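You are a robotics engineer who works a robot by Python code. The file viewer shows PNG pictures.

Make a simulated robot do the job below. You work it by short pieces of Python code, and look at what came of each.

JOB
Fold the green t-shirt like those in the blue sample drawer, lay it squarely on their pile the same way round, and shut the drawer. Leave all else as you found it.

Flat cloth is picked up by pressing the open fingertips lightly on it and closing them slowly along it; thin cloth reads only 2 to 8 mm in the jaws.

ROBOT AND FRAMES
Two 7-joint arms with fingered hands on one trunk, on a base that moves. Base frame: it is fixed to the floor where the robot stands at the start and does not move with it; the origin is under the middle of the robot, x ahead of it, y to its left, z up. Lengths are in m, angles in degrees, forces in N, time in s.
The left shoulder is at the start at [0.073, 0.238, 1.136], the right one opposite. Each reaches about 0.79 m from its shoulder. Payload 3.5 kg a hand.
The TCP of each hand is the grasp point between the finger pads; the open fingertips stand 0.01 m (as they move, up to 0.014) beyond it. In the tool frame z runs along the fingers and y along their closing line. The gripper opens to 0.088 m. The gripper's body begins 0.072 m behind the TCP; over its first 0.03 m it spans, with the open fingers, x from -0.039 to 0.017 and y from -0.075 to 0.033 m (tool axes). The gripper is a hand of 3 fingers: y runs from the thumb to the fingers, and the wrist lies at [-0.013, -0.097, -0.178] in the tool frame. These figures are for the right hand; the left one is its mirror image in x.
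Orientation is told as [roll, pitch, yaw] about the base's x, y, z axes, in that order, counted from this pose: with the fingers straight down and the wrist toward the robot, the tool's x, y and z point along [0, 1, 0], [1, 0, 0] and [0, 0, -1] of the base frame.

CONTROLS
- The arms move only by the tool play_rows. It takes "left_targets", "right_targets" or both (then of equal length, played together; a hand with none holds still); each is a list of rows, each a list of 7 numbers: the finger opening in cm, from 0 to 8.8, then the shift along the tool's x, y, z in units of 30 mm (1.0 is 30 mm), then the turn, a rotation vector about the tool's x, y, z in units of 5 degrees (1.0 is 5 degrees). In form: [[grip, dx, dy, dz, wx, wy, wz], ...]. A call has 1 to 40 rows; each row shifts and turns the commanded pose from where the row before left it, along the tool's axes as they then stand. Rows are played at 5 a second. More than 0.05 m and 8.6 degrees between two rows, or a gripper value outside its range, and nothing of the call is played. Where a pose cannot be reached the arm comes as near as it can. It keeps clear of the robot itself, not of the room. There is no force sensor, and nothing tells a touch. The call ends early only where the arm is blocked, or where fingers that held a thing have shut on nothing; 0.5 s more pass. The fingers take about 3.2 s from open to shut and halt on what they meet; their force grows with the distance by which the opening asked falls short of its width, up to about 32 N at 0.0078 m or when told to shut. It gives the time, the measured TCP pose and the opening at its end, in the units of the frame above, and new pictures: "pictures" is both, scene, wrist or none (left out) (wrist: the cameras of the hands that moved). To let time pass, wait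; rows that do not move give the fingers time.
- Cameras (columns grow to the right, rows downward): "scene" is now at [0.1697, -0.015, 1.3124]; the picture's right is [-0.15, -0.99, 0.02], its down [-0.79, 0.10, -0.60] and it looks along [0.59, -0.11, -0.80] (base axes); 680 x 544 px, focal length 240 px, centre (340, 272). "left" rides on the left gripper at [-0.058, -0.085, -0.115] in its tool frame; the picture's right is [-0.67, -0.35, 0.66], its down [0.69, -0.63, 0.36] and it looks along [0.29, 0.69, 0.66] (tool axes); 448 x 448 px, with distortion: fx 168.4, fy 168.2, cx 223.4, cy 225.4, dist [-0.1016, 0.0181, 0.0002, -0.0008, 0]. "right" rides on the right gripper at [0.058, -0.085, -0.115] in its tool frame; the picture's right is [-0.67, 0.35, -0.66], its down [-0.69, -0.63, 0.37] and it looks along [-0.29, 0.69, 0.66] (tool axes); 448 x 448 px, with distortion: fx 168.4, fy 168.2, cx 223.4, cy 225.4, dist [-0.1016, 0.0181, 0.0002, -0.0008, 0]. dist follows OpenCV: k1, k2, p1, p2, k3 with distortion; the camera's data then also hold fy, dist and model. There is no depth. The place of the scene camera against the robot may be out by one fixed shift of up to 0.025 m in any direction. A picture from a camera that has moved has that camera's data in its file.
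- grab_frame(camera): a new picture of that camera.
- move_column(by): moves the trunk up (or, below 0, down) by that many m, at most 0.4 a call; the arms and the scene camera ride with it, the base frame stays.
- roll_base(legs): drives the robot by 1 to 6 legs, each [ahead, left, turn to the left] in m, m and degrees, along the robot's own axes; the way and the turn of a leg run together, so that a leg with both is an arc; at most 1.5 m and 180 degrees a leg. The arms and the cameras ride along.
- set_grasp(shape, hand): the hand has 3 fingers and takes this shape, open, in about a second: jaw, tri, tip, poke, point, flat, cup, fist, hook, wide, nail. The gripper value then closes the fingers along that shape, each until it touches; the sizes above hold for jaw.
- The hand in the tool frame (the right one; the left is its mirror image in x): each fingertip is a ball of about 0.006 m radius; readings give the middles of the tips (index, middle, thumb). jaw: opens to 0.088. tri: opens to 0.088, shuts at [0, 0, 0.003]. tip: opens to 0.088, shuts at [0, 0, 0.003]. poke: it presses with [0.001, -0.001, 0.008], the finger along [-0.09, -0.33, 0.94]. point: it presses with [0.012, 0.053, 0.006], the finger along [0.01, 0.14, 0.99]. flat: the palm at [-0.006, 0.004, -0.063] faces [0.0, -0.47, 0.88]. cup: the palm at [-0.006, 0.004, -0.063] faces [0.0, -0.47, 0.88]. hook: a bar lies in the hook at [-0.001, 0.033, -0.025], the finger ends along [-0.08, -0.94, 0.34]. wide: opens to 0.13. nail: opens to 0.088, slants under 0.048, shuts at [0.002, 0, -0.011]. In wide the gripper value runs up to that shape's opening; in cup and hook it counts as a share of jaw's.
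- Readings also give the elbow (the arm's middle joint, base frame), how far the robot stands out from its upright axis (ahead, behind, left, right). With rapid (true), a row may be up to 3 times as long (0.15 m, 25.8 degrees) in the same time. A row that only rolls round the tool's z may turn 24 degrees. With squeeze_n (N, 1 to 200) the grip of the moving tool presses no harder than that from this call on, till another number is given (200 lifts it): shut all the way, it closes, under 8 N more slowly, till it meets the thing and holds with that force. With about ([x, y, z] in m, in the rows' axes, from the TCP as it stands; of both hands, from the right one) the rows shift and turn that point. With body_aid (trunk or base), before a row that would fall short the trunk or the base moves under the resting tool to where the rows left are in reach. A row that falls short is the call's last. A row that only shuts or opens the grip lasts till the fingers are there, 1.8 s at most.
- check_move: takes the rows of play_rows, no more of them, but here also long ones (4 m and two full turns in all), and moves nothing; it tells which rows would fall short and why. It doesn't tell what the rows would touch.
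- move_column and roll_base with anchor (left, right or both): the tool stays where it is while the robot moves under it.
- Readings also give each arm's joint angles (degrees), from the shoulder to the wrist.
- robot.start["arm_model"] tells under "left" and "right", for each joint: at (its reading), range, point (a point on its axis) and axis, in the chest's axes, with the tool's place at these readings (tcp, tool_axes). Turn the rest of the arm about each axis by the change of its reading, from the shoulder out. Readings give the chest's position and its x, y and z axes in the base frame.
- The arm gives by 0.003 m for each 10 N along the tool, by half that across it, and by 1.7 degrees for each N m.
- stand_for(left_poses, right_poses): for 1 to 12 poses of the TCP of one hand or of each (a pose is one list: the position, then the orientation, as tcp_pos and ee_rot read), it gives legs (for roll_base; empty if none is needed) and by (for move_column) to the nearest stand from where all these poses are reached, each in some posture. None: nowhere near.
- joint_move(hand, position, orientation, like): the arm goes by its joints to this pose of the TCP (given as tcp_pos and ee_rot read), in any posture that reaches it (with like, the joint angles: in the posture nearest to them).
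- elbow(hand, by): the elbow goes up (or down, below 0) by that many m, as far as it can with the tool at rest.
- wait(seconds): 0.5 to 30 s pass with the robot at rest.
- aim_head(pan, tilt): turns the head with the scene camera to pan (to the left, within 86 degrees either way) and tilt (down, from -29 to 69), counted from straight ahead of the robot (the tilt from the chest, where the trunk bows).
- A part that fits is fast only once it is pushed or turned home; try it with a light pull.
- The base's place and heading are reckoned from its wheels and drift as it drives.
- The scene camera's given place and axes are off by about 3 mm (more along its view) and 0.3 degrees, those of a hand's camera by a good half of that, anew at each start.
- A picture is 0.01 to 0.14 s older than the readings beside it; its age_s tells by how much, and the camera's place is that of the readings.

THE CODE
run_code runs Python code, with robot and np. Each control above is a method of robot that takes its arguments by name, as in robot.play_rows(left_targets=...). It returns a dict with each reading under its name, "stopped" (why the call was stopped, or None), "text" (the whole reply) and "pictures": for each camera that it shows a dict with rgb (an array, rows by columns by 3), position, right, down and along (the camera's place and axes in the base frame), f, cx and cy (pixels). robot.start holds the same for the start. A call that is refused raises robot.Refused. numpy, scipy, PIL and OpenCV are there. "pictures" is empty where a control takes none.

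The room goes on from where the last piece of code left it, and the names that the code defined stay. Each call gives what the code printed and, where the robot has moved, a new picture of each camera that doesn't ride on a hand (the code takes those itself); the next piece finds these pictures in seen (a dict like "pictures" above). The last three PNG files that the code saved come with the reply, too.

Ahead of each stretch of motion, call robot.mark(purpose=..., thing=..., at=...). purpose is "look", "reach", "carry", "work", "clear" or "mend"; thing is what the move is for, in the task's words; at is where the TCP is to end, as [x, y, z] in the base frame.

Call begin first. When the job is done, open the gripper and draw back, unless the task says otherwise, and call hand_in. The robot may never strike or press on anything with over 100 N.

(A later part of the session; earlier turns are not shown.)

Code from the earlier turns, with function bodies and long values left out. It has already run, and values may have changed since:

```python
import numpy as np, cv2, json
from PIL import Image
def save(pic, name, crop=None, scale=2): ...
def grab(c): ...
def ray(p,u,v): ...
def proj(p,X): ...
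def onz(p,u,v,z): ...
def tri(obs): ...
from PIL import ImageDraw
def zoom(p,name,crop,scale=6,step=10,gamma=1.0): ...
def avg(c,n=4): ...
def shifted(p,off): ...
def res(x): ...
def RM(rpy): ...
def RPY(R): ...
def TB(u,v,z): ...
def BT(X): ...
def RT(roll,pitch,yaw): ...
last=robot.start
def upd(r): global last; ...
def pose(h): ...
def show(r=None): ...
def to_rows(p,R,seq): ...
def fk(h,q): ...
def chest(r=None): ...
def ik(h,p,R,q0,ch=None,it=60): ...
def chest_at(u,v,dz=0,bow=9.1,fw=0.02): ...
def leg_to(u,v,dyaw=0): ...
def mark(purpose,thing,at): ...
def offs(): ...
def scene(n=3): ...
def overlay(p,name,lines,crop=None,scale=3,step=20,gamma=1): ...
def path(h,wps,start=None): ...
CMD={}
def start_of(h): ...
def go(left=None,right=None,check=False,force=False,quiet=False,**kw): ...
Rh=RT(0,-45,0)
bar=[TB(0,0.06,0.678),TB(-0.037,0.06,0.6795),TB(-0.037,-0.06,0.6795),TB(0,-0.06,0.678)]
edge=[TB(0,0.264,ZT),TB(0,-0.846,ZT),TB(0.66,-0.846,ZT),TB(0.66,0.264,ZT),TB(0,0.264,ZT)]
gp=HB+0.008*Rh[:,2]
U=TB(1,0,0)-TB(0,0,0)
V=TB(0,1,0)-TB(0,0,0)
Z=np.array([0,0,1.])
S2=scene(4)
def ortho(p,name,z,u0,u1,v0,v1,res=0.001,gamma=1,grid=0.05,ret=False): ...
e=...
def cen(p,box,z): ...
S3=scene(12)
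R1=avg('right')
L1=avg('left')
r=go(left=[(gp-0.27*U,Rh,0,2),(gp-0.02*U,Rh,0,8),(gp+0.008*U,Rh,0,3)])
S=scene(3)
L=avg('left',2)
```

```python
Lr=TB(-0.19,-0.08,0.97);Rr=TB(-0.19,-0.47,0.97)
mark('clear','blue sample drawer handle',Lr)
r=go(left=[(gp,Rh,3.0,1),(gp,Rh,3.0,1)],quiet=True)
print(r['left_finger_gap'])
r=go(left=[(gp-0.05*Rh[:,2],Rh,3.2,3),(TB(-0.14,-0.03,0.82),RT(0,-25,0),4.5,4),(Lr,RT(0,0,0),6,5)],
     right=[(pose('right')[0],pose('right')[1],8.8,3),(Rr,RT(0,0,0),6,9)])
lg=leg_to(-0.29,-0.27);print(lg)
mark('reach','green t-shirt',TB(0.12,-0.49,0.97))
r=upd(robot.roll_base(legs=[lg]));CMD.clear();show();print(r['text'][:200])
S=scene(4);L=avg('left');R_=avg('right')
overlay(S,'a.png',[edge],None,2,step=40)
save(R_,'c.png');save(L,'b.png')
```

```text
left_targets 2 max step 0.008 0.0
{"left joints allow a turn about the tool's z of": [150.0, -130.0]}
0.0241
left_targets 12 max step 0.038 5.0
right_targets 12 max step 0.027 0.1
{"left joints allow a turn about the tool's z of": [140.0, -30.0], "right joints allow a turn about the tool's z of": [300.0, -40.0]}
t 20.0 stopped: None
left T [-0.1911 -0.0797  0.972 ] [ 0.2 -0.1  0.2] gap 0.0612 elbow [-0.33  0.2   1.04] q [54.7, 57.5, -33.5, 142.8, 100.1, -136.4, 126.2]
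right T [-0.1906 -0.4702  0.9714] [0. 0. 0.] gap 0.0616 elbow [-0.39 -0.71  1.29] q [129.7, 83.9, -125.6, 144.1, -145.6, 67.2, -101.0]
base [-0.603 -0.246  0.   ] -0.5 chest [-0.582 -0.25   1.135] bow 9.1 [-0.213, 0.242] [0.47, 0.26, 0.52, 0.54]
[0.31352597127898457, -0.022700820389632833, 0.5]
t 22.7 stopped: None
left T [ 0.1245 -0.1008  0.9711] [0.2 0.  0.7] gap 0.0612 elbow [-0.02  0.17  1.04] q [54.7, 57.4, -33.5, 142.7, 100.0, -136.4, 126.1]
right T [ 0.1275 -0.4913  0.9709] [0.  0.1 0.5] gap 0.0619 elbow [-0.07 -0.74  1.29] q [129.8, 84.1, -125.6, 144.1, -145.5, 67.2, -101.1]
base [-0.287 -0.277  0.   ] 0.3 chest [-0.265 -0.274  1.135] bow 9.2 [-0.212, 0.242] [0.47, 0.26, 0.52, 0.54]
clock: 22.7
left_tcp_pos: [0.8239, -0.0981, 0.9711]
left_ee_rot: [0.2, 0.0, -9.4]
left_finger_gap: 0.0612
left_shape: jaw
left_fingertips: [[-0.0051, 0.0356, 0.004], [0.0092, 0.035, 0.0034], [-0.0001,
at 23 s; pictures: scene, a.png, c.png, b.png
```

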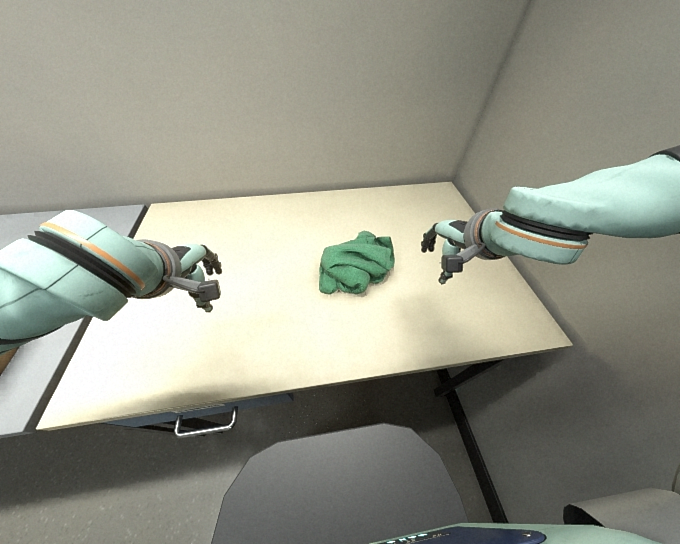

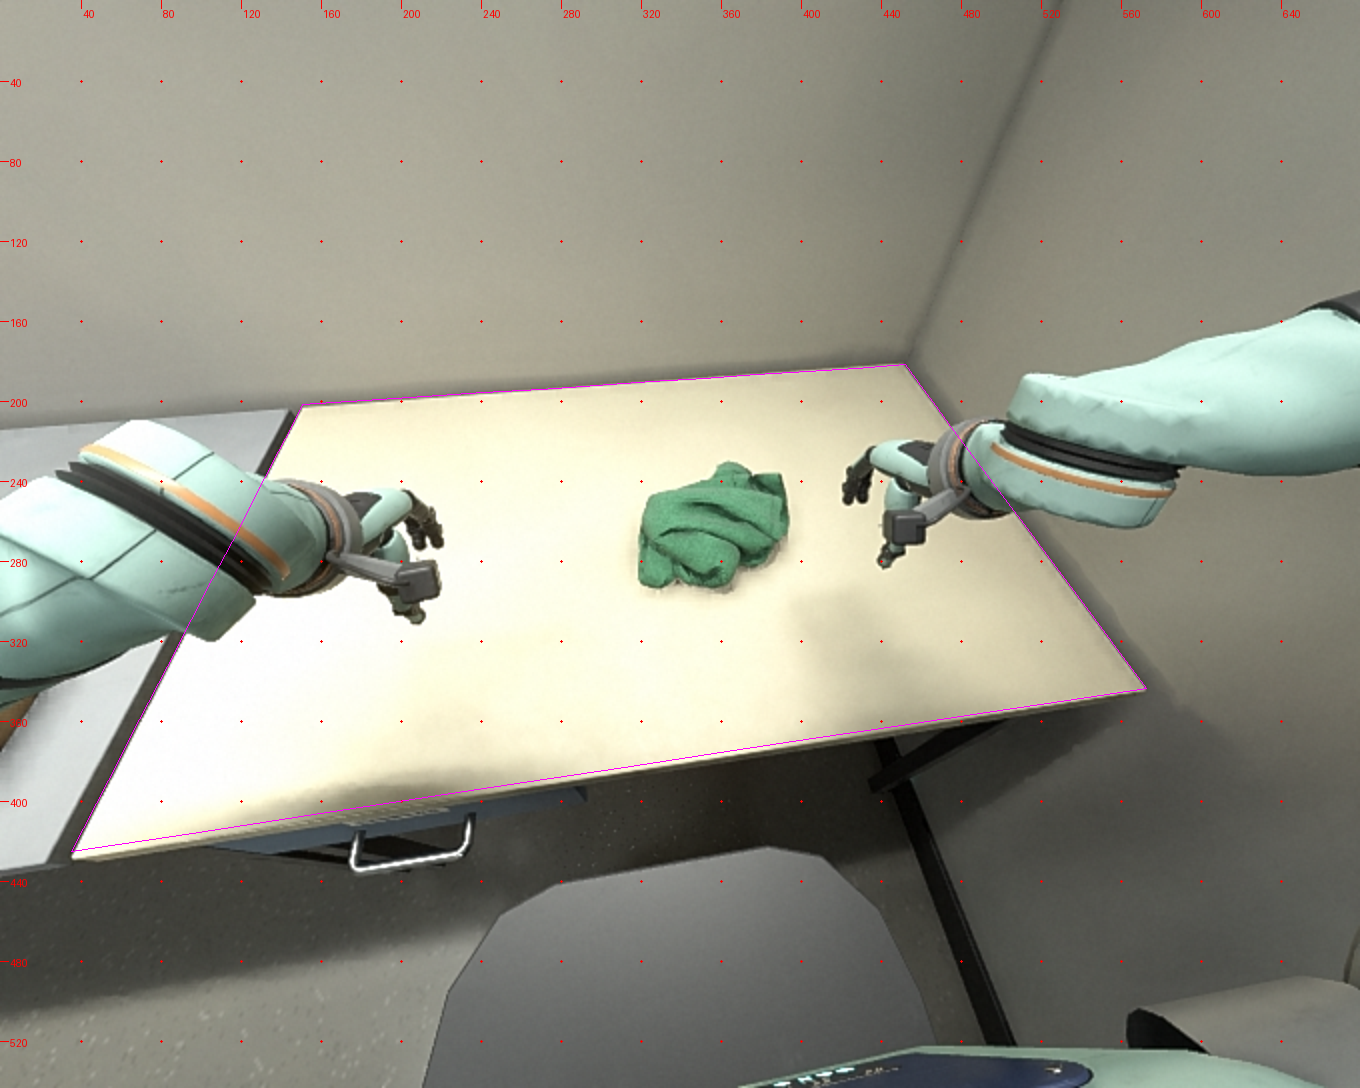

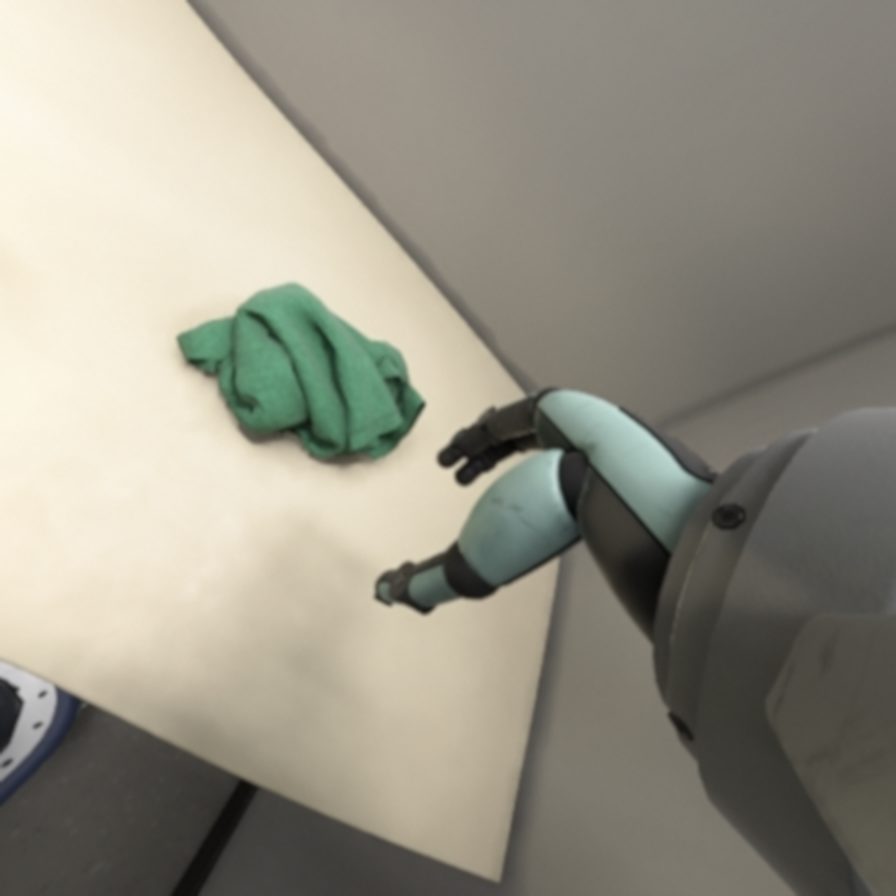

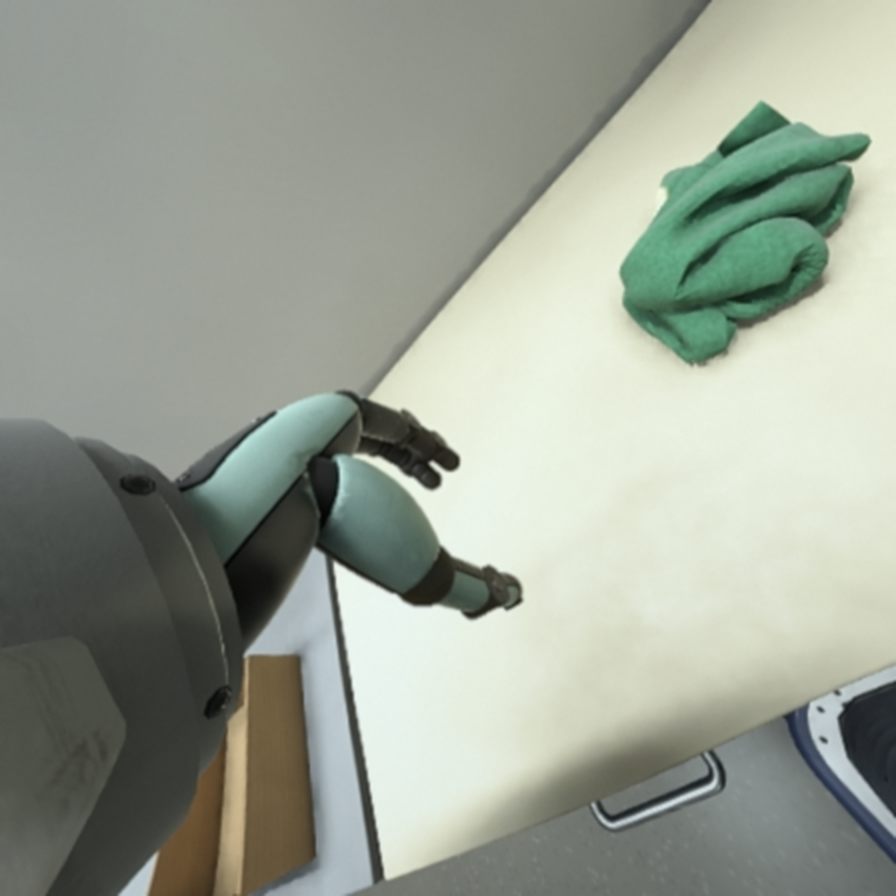

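```python
S=scene(10);L=avg('left',10);R_=avg('right',10)
zoom(S,'a.png',(305,220,405,305),10,gamma=.8)
zoom(L,'b.png',(300,40,445,190),7,gamma=.8)
zoom(R_,'c.png',(80,130,220,240),8,gamma=.8)
```

```text
at 23 s; pictures: a.png, b.png, c.png
```

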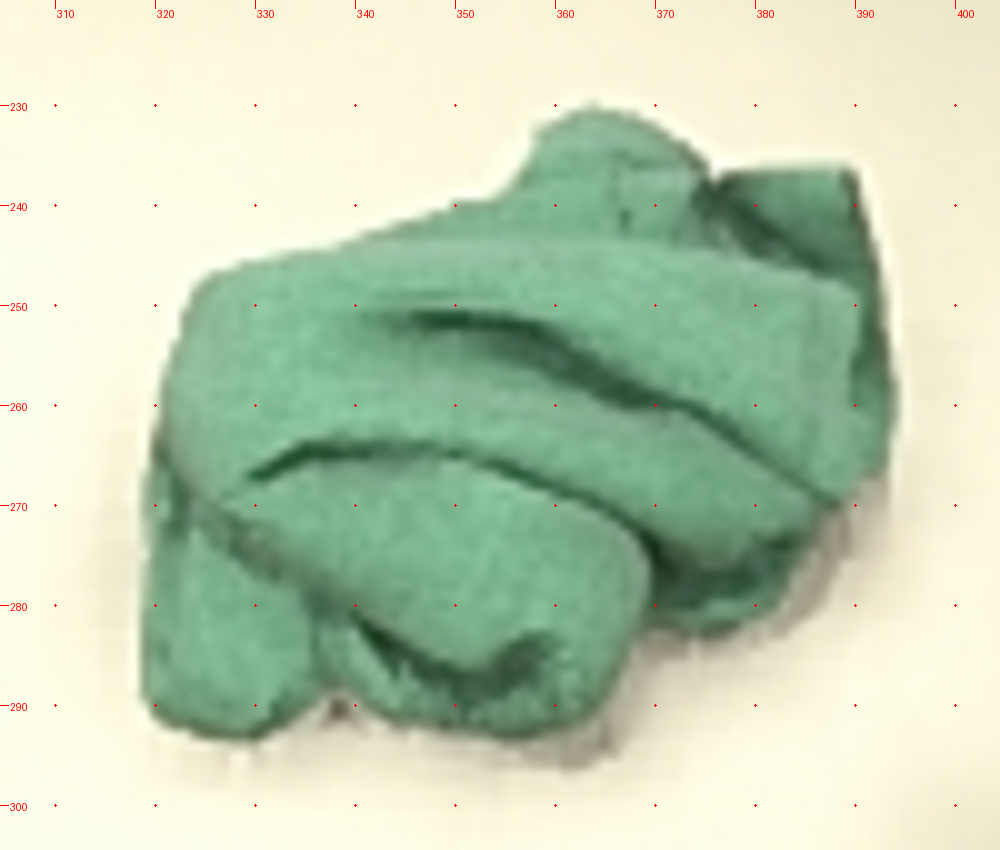

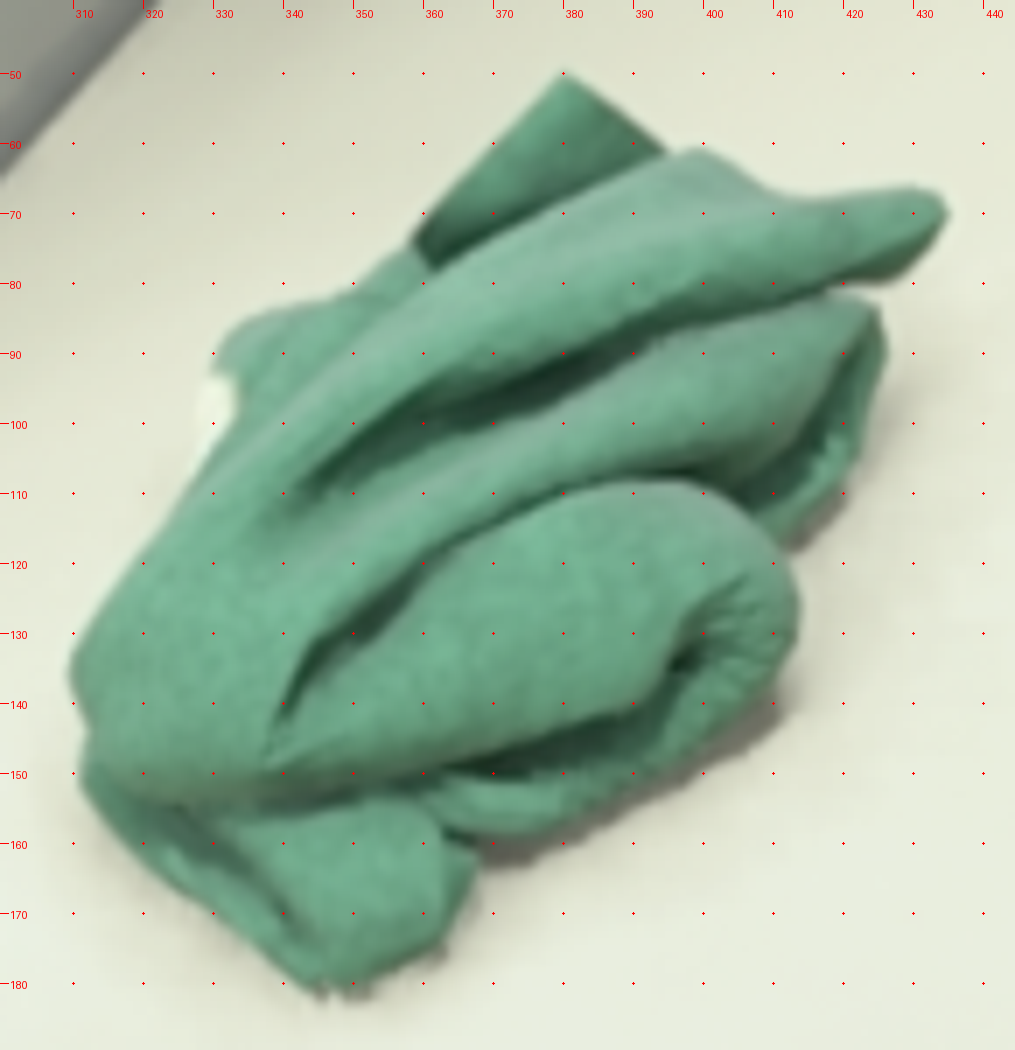

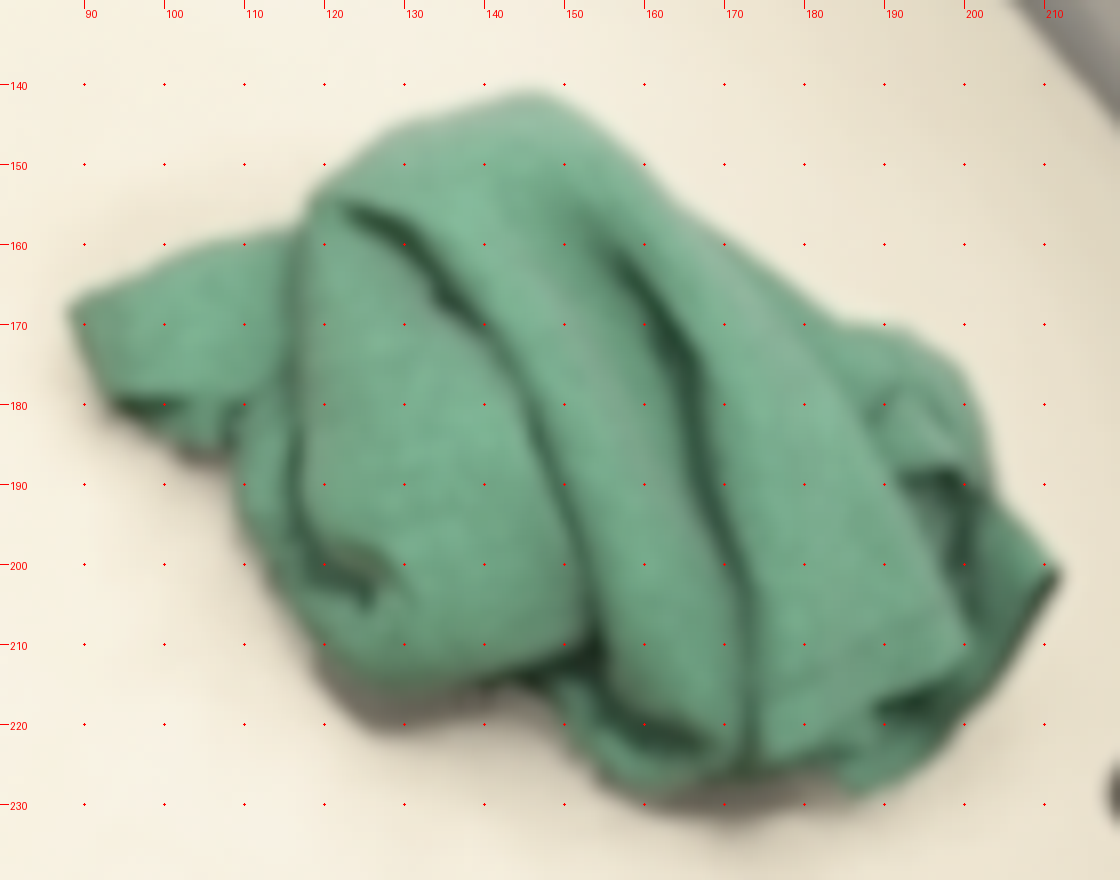

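```python
F={'hem corner?':((390,248.5),(399,61),(200,211)),
'far right tip':((389.5,236),(380,49.5),(212,201)),
'hem low':((392.5,266),(435,70),(186,228.5)),
'near left':((319.5,290),(346,181),(88,168)),
'hem fold':((387,270),(424,82),(172,223)),
}
for k,(s,l,r_) in F.items():
    X,e=tri([(S,*s),(L,*l),(R_,*r_)]);print(k,BT(X),e)
# dense stereo: plane sweep over the three views
def sweep(views,box,zs,res=0.002,win=9):
    cost=[];cols=[]
    for z in zs:
        ims=[]
        for p in views:
            a,us,vs=ortho(p,None,z,*box,res=res,ret=True)
            g=np.log(a[...,0].astype(np.float32)+10);g=cv2.GaussianBlur(g,(0,0),0.8);g=g-cv2.GaussianBlur(g,(0,0),6);ims.append(g)
        ims=np.array(ims);c=ims.var(0);cost.append(cv2.GaussianBlur(c,(0,0),win/2.5))
    cost=np.array(cost);return np.array(zs)[cost.argmin(0)],us,vs
H,us,vs=sweep([S,L,R_],(0.15,0.5,-0.6,-0.25),np.arange(0.775,0.88,0.003))
im=cv2.applyColorMap(((H-0.775)/0.105*255).astype(np.uint8),cv2.COLORMAP_JET)[...,::-1]
Image.fromarray(im).resize((700,700)).save('c.png')
ortho(S,'a.png',0.82,0.15,0.5,-0.6,-0.25,res=0.0005)
ortho(R_,'b.png',0.82,0.15,0.5,-0.6,-0.25,res=0.0005)
```

```text
hem corner? [ 0.2893 -0.478   0.833 ] [0.0034, 0.0031, 0.0006]
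far right tip [ 0.3214 -0.4819  0.8501] [0.0018, 0.0006, 0.0015]
hem low [ 0.2442 -0.479   0.8128] [0.0054, 0.006, 0.0034]
near left [ 0.2158 -0.2792  0.7827] [0.0029, 0.0017, 0.0013]
hem fold [ 0.2319 -0.4547  0.8172] [0.0027, 0.0011, 0.0016]
at 23 s; pictures: c.png, a.png, b.png
```

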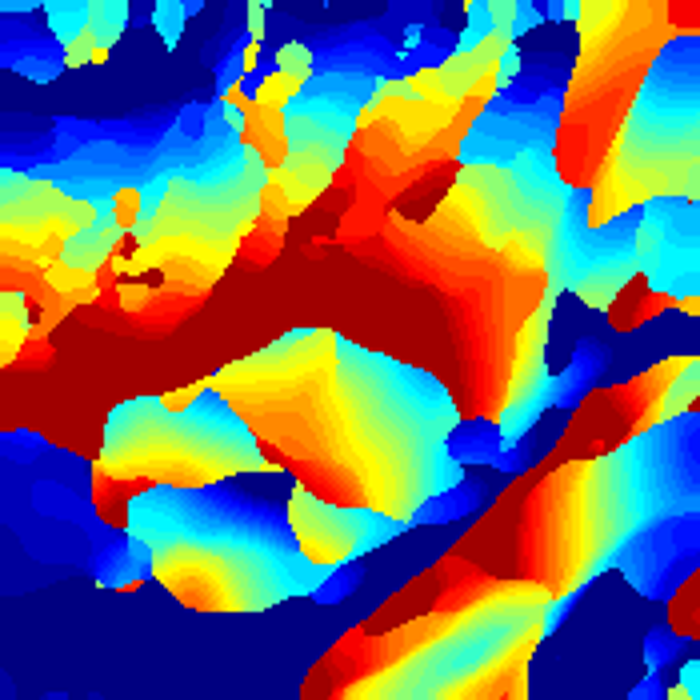

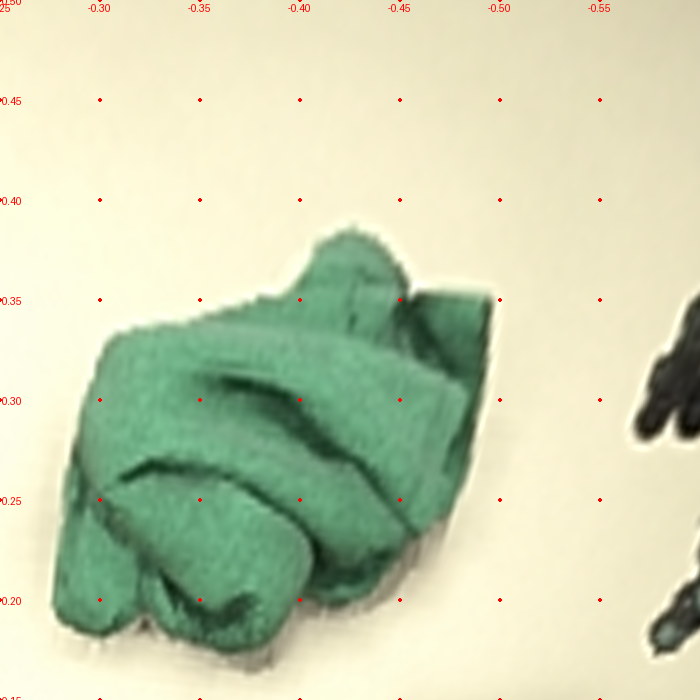

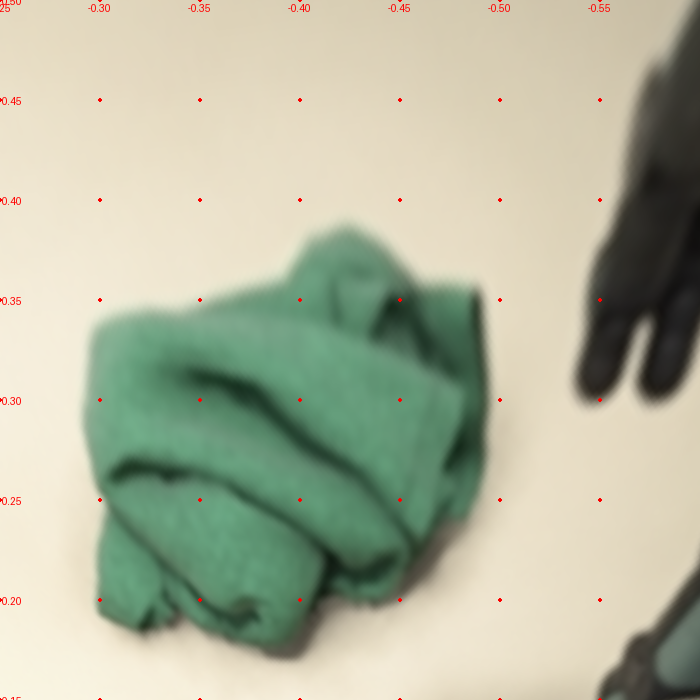

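```python
def edge_dir(obs):
    N=[]
    for p,a,b in obs:
        n=np.cross(ray(p,*a)[1],ray(p,*b)[1]);N.append(n/np.linalg.norm(n))
    u,s,vt=np.linalg.svd(np.array(N));return vt[-1],s
def toT(d): return np.array([d@U,d@V,d[2]])
d1,s1=edge_dir([(S,(389.5,236),(377,236.7)),(L,(380,49.5),(358.5,73)),(R_,(212,201),(203.5,191))])
d2,s2=edge_dir([(S,(389.5,236),(393.5,256)),(L,(380,49.5),(394,61)),(R_,(212,201),(203,216))])
print(toT(d1),s1,toT(d2),s2,toT(np.cross(d1,d2)))
tip=tri([(S,389.5,236),(L,380,49.5),(R_,212,201)])[0]
def sim(h,poses,q=None,ch=None):
    q=q if q is not None else last[h+'_joint angles']
    for p,R in poses:
        q,e,el=ik(h,p,R,q,ch);print(h,BT(p).round(3),q.round().astype(int),'err %.3f'%e,'elbow',BT(el).round(2))
    return q
for yaw in (0,30,60,90):
    sim('right',[(TB(0.25,-0.48,0.92),RT(0,0,yaw/2)),(TB(0.31,-0.47,0.835),RT(0,0,yaw)),(TB(0.3,-0.4,1.05),RT(0,-20,yaw)),(TB(0.25,-0.33,1.35),RT(0,-70,yaw))])
```

```text
[ 0.157  -0.9736 -0.1657] [1.7297 0.0648 0.0618] [-0.4682 -0.2625 -0.8438] [1.6768 0.4316 0.0453] [ 0.778  0.21  -0.497]
right [ 0.25 -0.48  0.92] [ 117   66 -122  115 -140   52 -100] err 0.000 elbow [ 0.01 -0.68  1.26]
right [ 0.31  -0.47   0.835] [ 103   53 -120   94 -141   43  -97] err 0.000 elbow [ 0.06 -0.64  1.2 ]
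right [ 0.3  -0.4   1.05] [ 128   59 -116  114 -150   65  -93] err 0.000 elbow [ 0.02 -0.63  1.31]
right [ 0.25 -0.33  1.35] [ 168   43 -138  120 -162   82  -66] err 0.101 elbow [-0.1  -0.53  1.44]
right [ 0.25 -0.48  0.92] [ 117   69 -124  113 -133   37 -113] err 0.000 elbow [ 0.   -0.69  1.26]
right [ 0.31  -0.47   0.835] [ 109   51 -134   88 -111    7 -127] err 0.000 elbow [ 0.06 -0.63  1.22]
right [ 0.3  -0.4   1.05] [ 120   70 -111  110 -134   28 -118] err 0.000 elbow [-0.   -0.69  1.28]
right [ 0.25 -0.33  1.35] [  97   67  -48  121 -162   57 -115] err 0.063 elbow [ 0.01 -0.7   1.22]
right [ 0.25 -0.48  0.92] [ 121   68 -132  110 -114   20 -134] err 0.000 elbow [ 0.   -0.69  1.28]
right [ 0.31  -0.47   0.835] [  71   53  -67   69  -89   56 -170] err 0.232 elbow [ 0.03 -0.68  1.08]
right [ 0.3  -0.4   1.05] [  76   62  -49   90  -90   56 -170] err 0.166 elbow [ 0.02 -0.71  1.13]
right [ 0.25 -0.33  1.35] [  83   64  -34  104  -90   17 -170] err 0.031 elbow [ 0.02 -0.71  1.17]
right [ 0.25 -0.48  0.92] [ 102   74 -106  105  -90   31 -170] err 0.053 elbow [-0.01 -0.73  1.22]
right [ 0.31  -0.47   0.835] [  79   30  -66   13  -80   92 -170] err 0.490 elbow [ 0.08 -0.57  1.06]
right [ 0.3  -0.4   1.05] [  88   38  -46   34  -88  103 -170] err 0.418 elbow [ 0.08 -0.59  1.13]
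right [ 0.25 -0.33  1.35] [  85   26    6   65  -90   84 -170] err 0.261 elbow [ 0.09 -0.56  1.12]
at 23 s; pictures: none, as the robot has not moved
```

```python
g1=TB(0.321,-0.468,0.833)
mark('reach','green t-shirt corner',g1)
r=go(right=[(TB(0.29,-0.472,0.93),RT(0,0,0),4,5),(g1+0.05*Z,RT(0,0,0),3.0,3)])
S=scene(4);L=avg('left',4);R2=avg('right',4)
overlay(R2,'a.png',[[tip],[g1]],(60,120,360,400),4)
overlay(L,'b.png',[[tip],[g1]],(300,0,448,190),5)
```

```text
right_targets 8 max step 0.045 0.1
{"right joints allow a turn about the tool's z of": [120.0, -20.0]}
t 24.7 stopped: None
left T [ 0.1232 -0.1004  0.9717] [ 0.2 -0.1  0.7] gap 0.0612 elbow [-0.01  0.17  1.04] q [55.3, 57.8, -33.6, 143.1, 100.7, -136.6, 126.8]
right T [ 0.3205 -0.468   0.8835] [-0.1  0.1  0. ] gap 0.0306 elbow [ 0.05 -0.65  1.23] q [109.3, 55.8, -118.8, 96.0, -132.1, 45.3, -106.1]
base [-0.287 -0.277  0.   ] 0.3 chest [-0.265 -0.274  1.133] bow 9.3 [-0.212, 0.242] [0.66, 0.26, 0.52, 0.45]
at 25 s; pictures: scene, a.png, b.png
```

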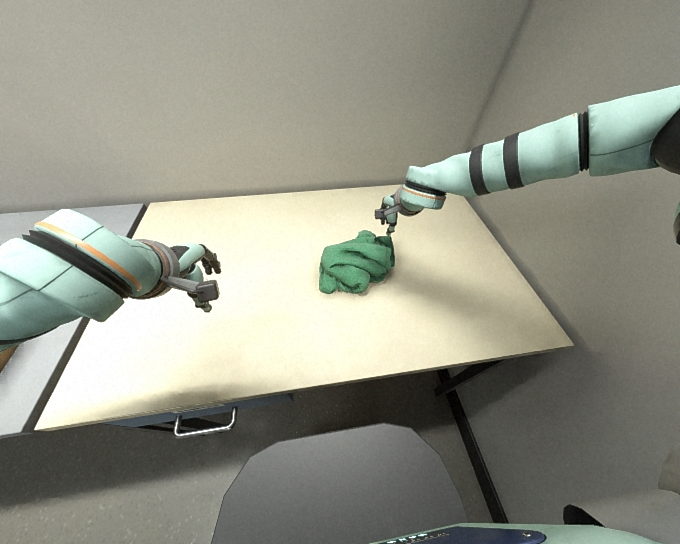

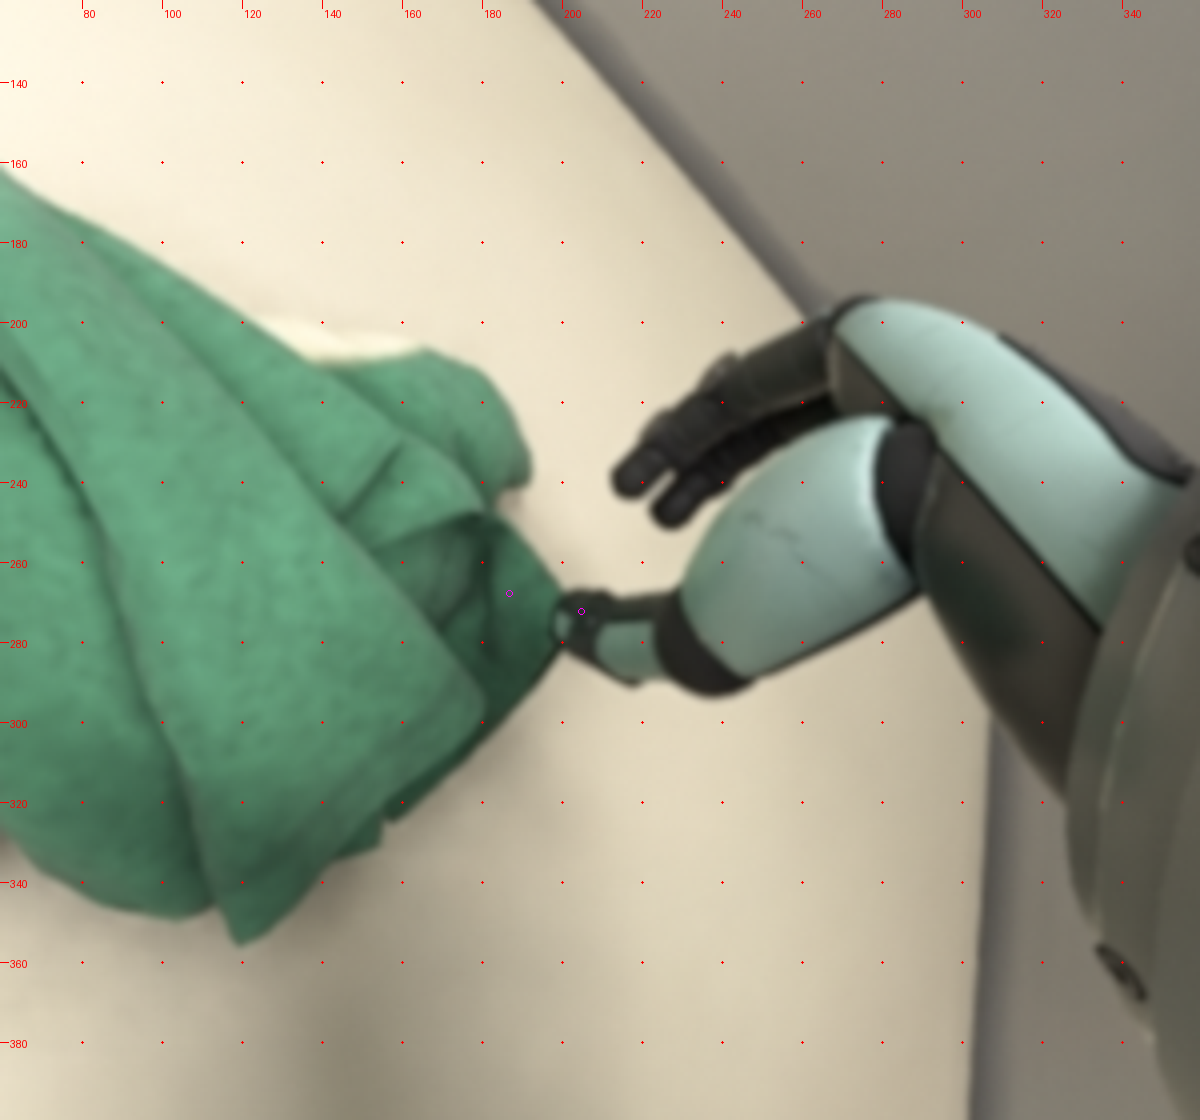

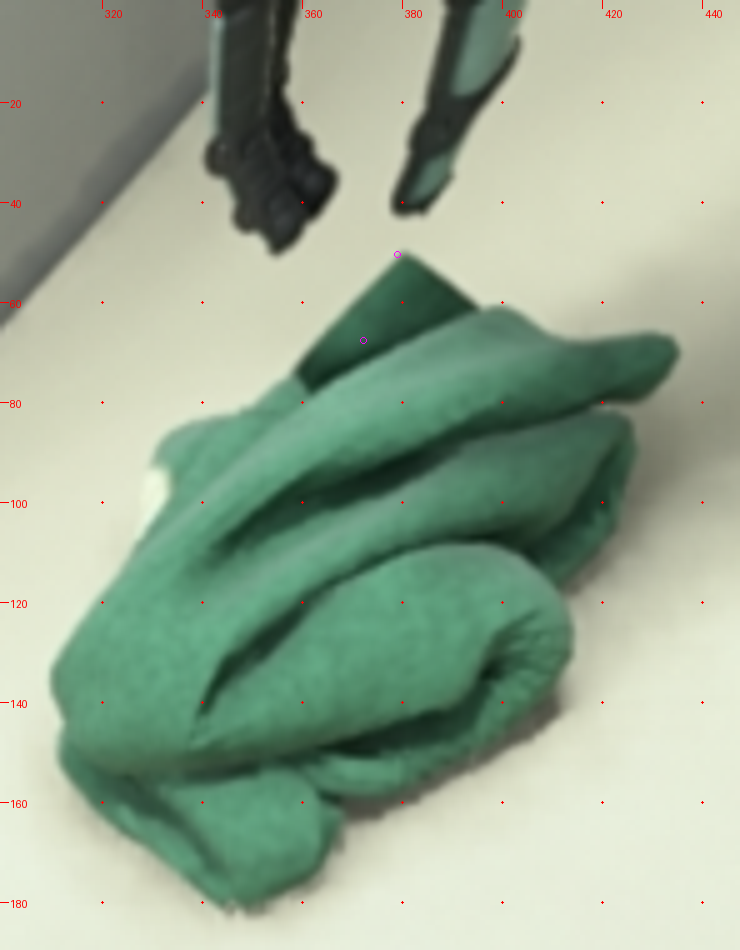

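```python
A,e=tri([(R2,119,355.5),(L,435,70),(S,387.5,270.5),(R_,173.5,224.5)]);print(BT(A),e)
A,e=tri([(R2,119,355.5),(L,435,70)]);print(BT(A),e)
B,e=tri([(R2,181,297),(L,400,61),(S,390,248.5),(R_,200.5,211)]);print(BT(B),e)
d,s=edge_dir([(S,(387,270),(375,261)),(L,(425,79.5),(392,86)),(R_,(173,222),(168,188)),(R2,(115,345),(100,280))]);print(toT(d),s)
R2=avg('right',10)
zoom(R2,'a.png',(0,150,220,400),5,gamma=.75,step=20)
```

```text
[ 0.2253 -0.4573  0.8267] [0.0031, 0.0022, 0.0043, 0.0016]
[ 0.2264 -0.4605  0.8266] [0.0003, 0.0003]
[ 0.2903 -0.4792  0.8315] [0.0019, 0.0049, 0.0029, 0.001]
[-0.4649 -0.7589 -0.456 ] [1.8895 0.6526 0.0628]
at 25 s; pictures: a.png
```

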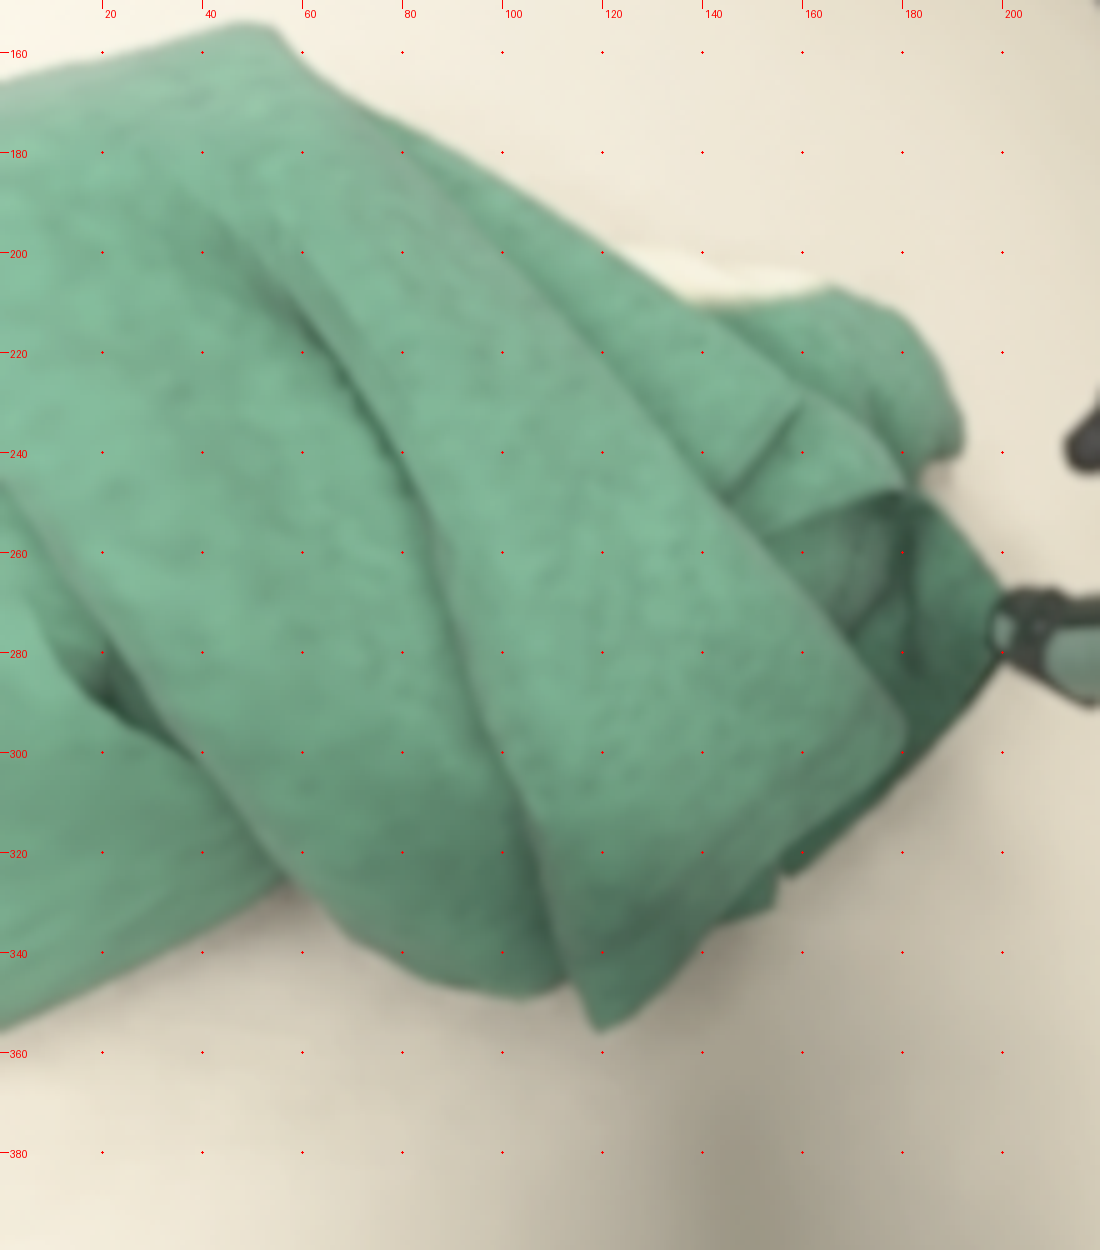

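```python
g1=TB(0.321,-0.469,0.834)
mark('reach','green t-shirt corner',g1)
r=go(right=[(g1,RT(0,0,0),2.5,4),(g1,RT(0,0,0),0,1)],quiet=True)
print(r['right_finger_gap'],r['right_fingertips'])
R2=avg('right',3);save(R2,'a.png')
mark('work','green t-shirt',TB(0.31,-0.43,1.05))
r=go(right=[(g1+0.04*Z,RT(0,0,0),0,2),(TB(0.31,-0.43,1.05),RT(0,-25,10),0,7)])
S=scene(4);L=avg('left',4);R_=avg('right',4)
save(L,'b.png');save(R_,'c.png')
```

```text
right_targets 5 max step 0.02 0.0
{"right joints allow a turn about the tool's z of": [110.0, -20.0]}
0.0097 [[0.0055, 0.0082, 0.0025], [-0.0089, 0.0058, -0.0001], [-0.0001, -0.0007, -0.0016]]
right_targets 9 max step 0.03 3.8
{"right joints allow a turn about the tool's z of": [340.0, -170.0]}
t 29.0 stopped: None
left T [ 0.1229 -0.1004  0.9718] [ 0.2 -0.1  0.7] gap 0.0612 elbow [-0.02  0.17  1.04] q [54.9, 57.5, -33.5, 142.9, 100.2, -136.5, 126.4]
right T [ 0.3091 -0.4295  1.0513] [ -0.2 -25.3  10.1] gap 0.0007 elbow [-0.   -0.69  1.28] q [121.0, 69.6, -111.8, 116.8, -159.9, 53.6, -96.3]
base [-0.287 -0.277  0.   ] 0.3 chest [-0.266 -0.274  1.134] bow 9.1 [-0.212, 0.242] [0.62, 0.26, 0.52, 0.49]
at 31 s; pictures: scene, a.png, b.png, c.png
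```

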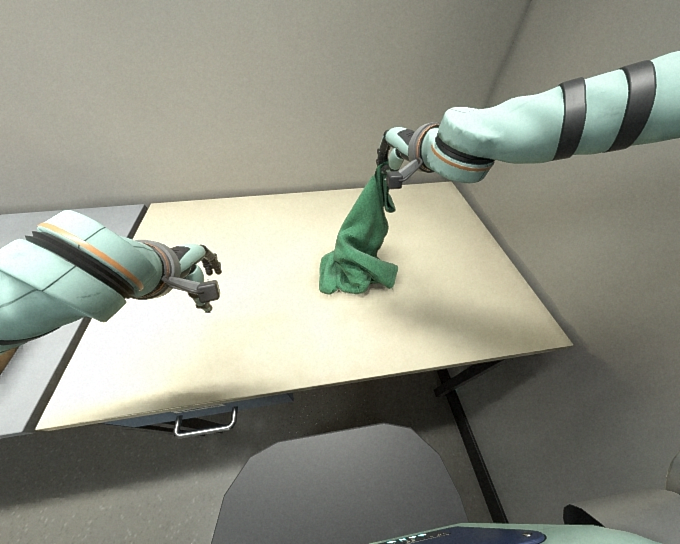

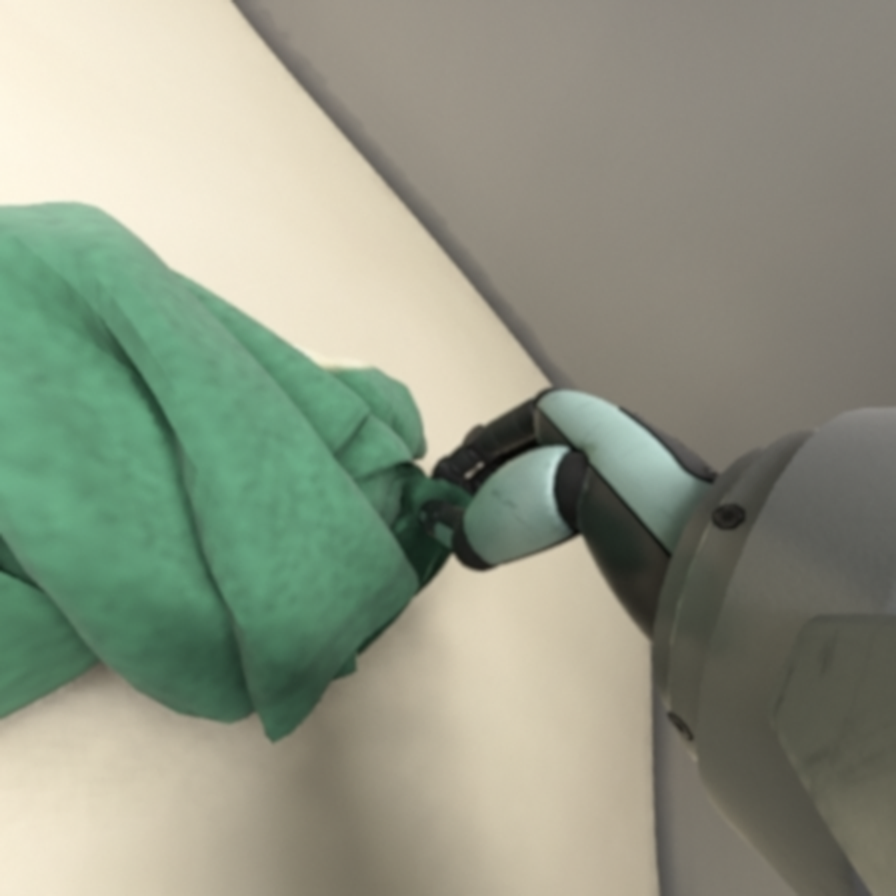

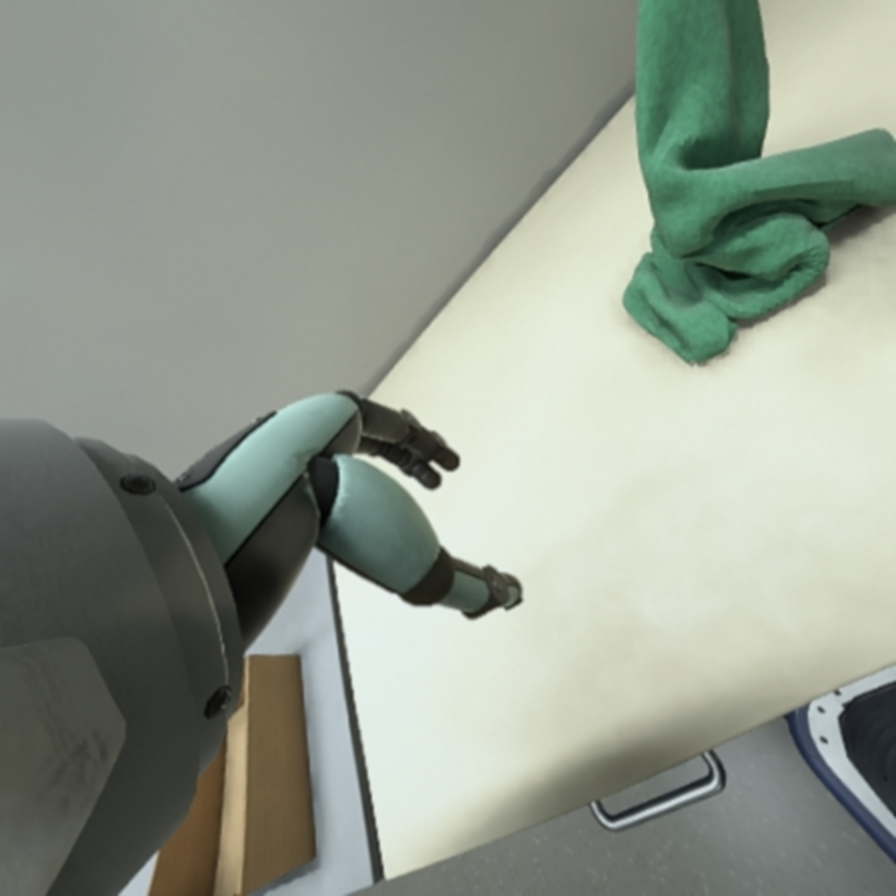

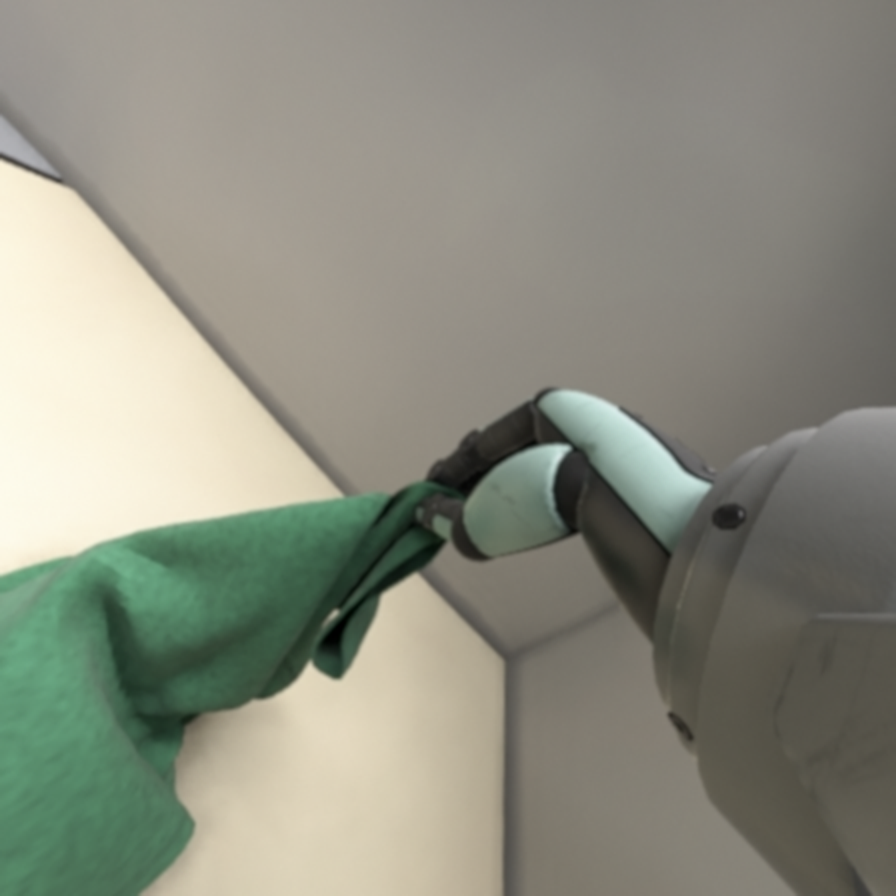

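```python
S=scene(8)
zoom(S,'a.png',(300,150,420,305),7,gamma=.8)
zoom(avg('right',6),'c.png',(0,220,240,448),4,gamma=.7,step=20)
zoom(avg('left',6),'b.png',(290,0,448,200),5,gamma=.8,step=20)
```

```text
at 31 s; pictures: a.png, c.png, b.png
```

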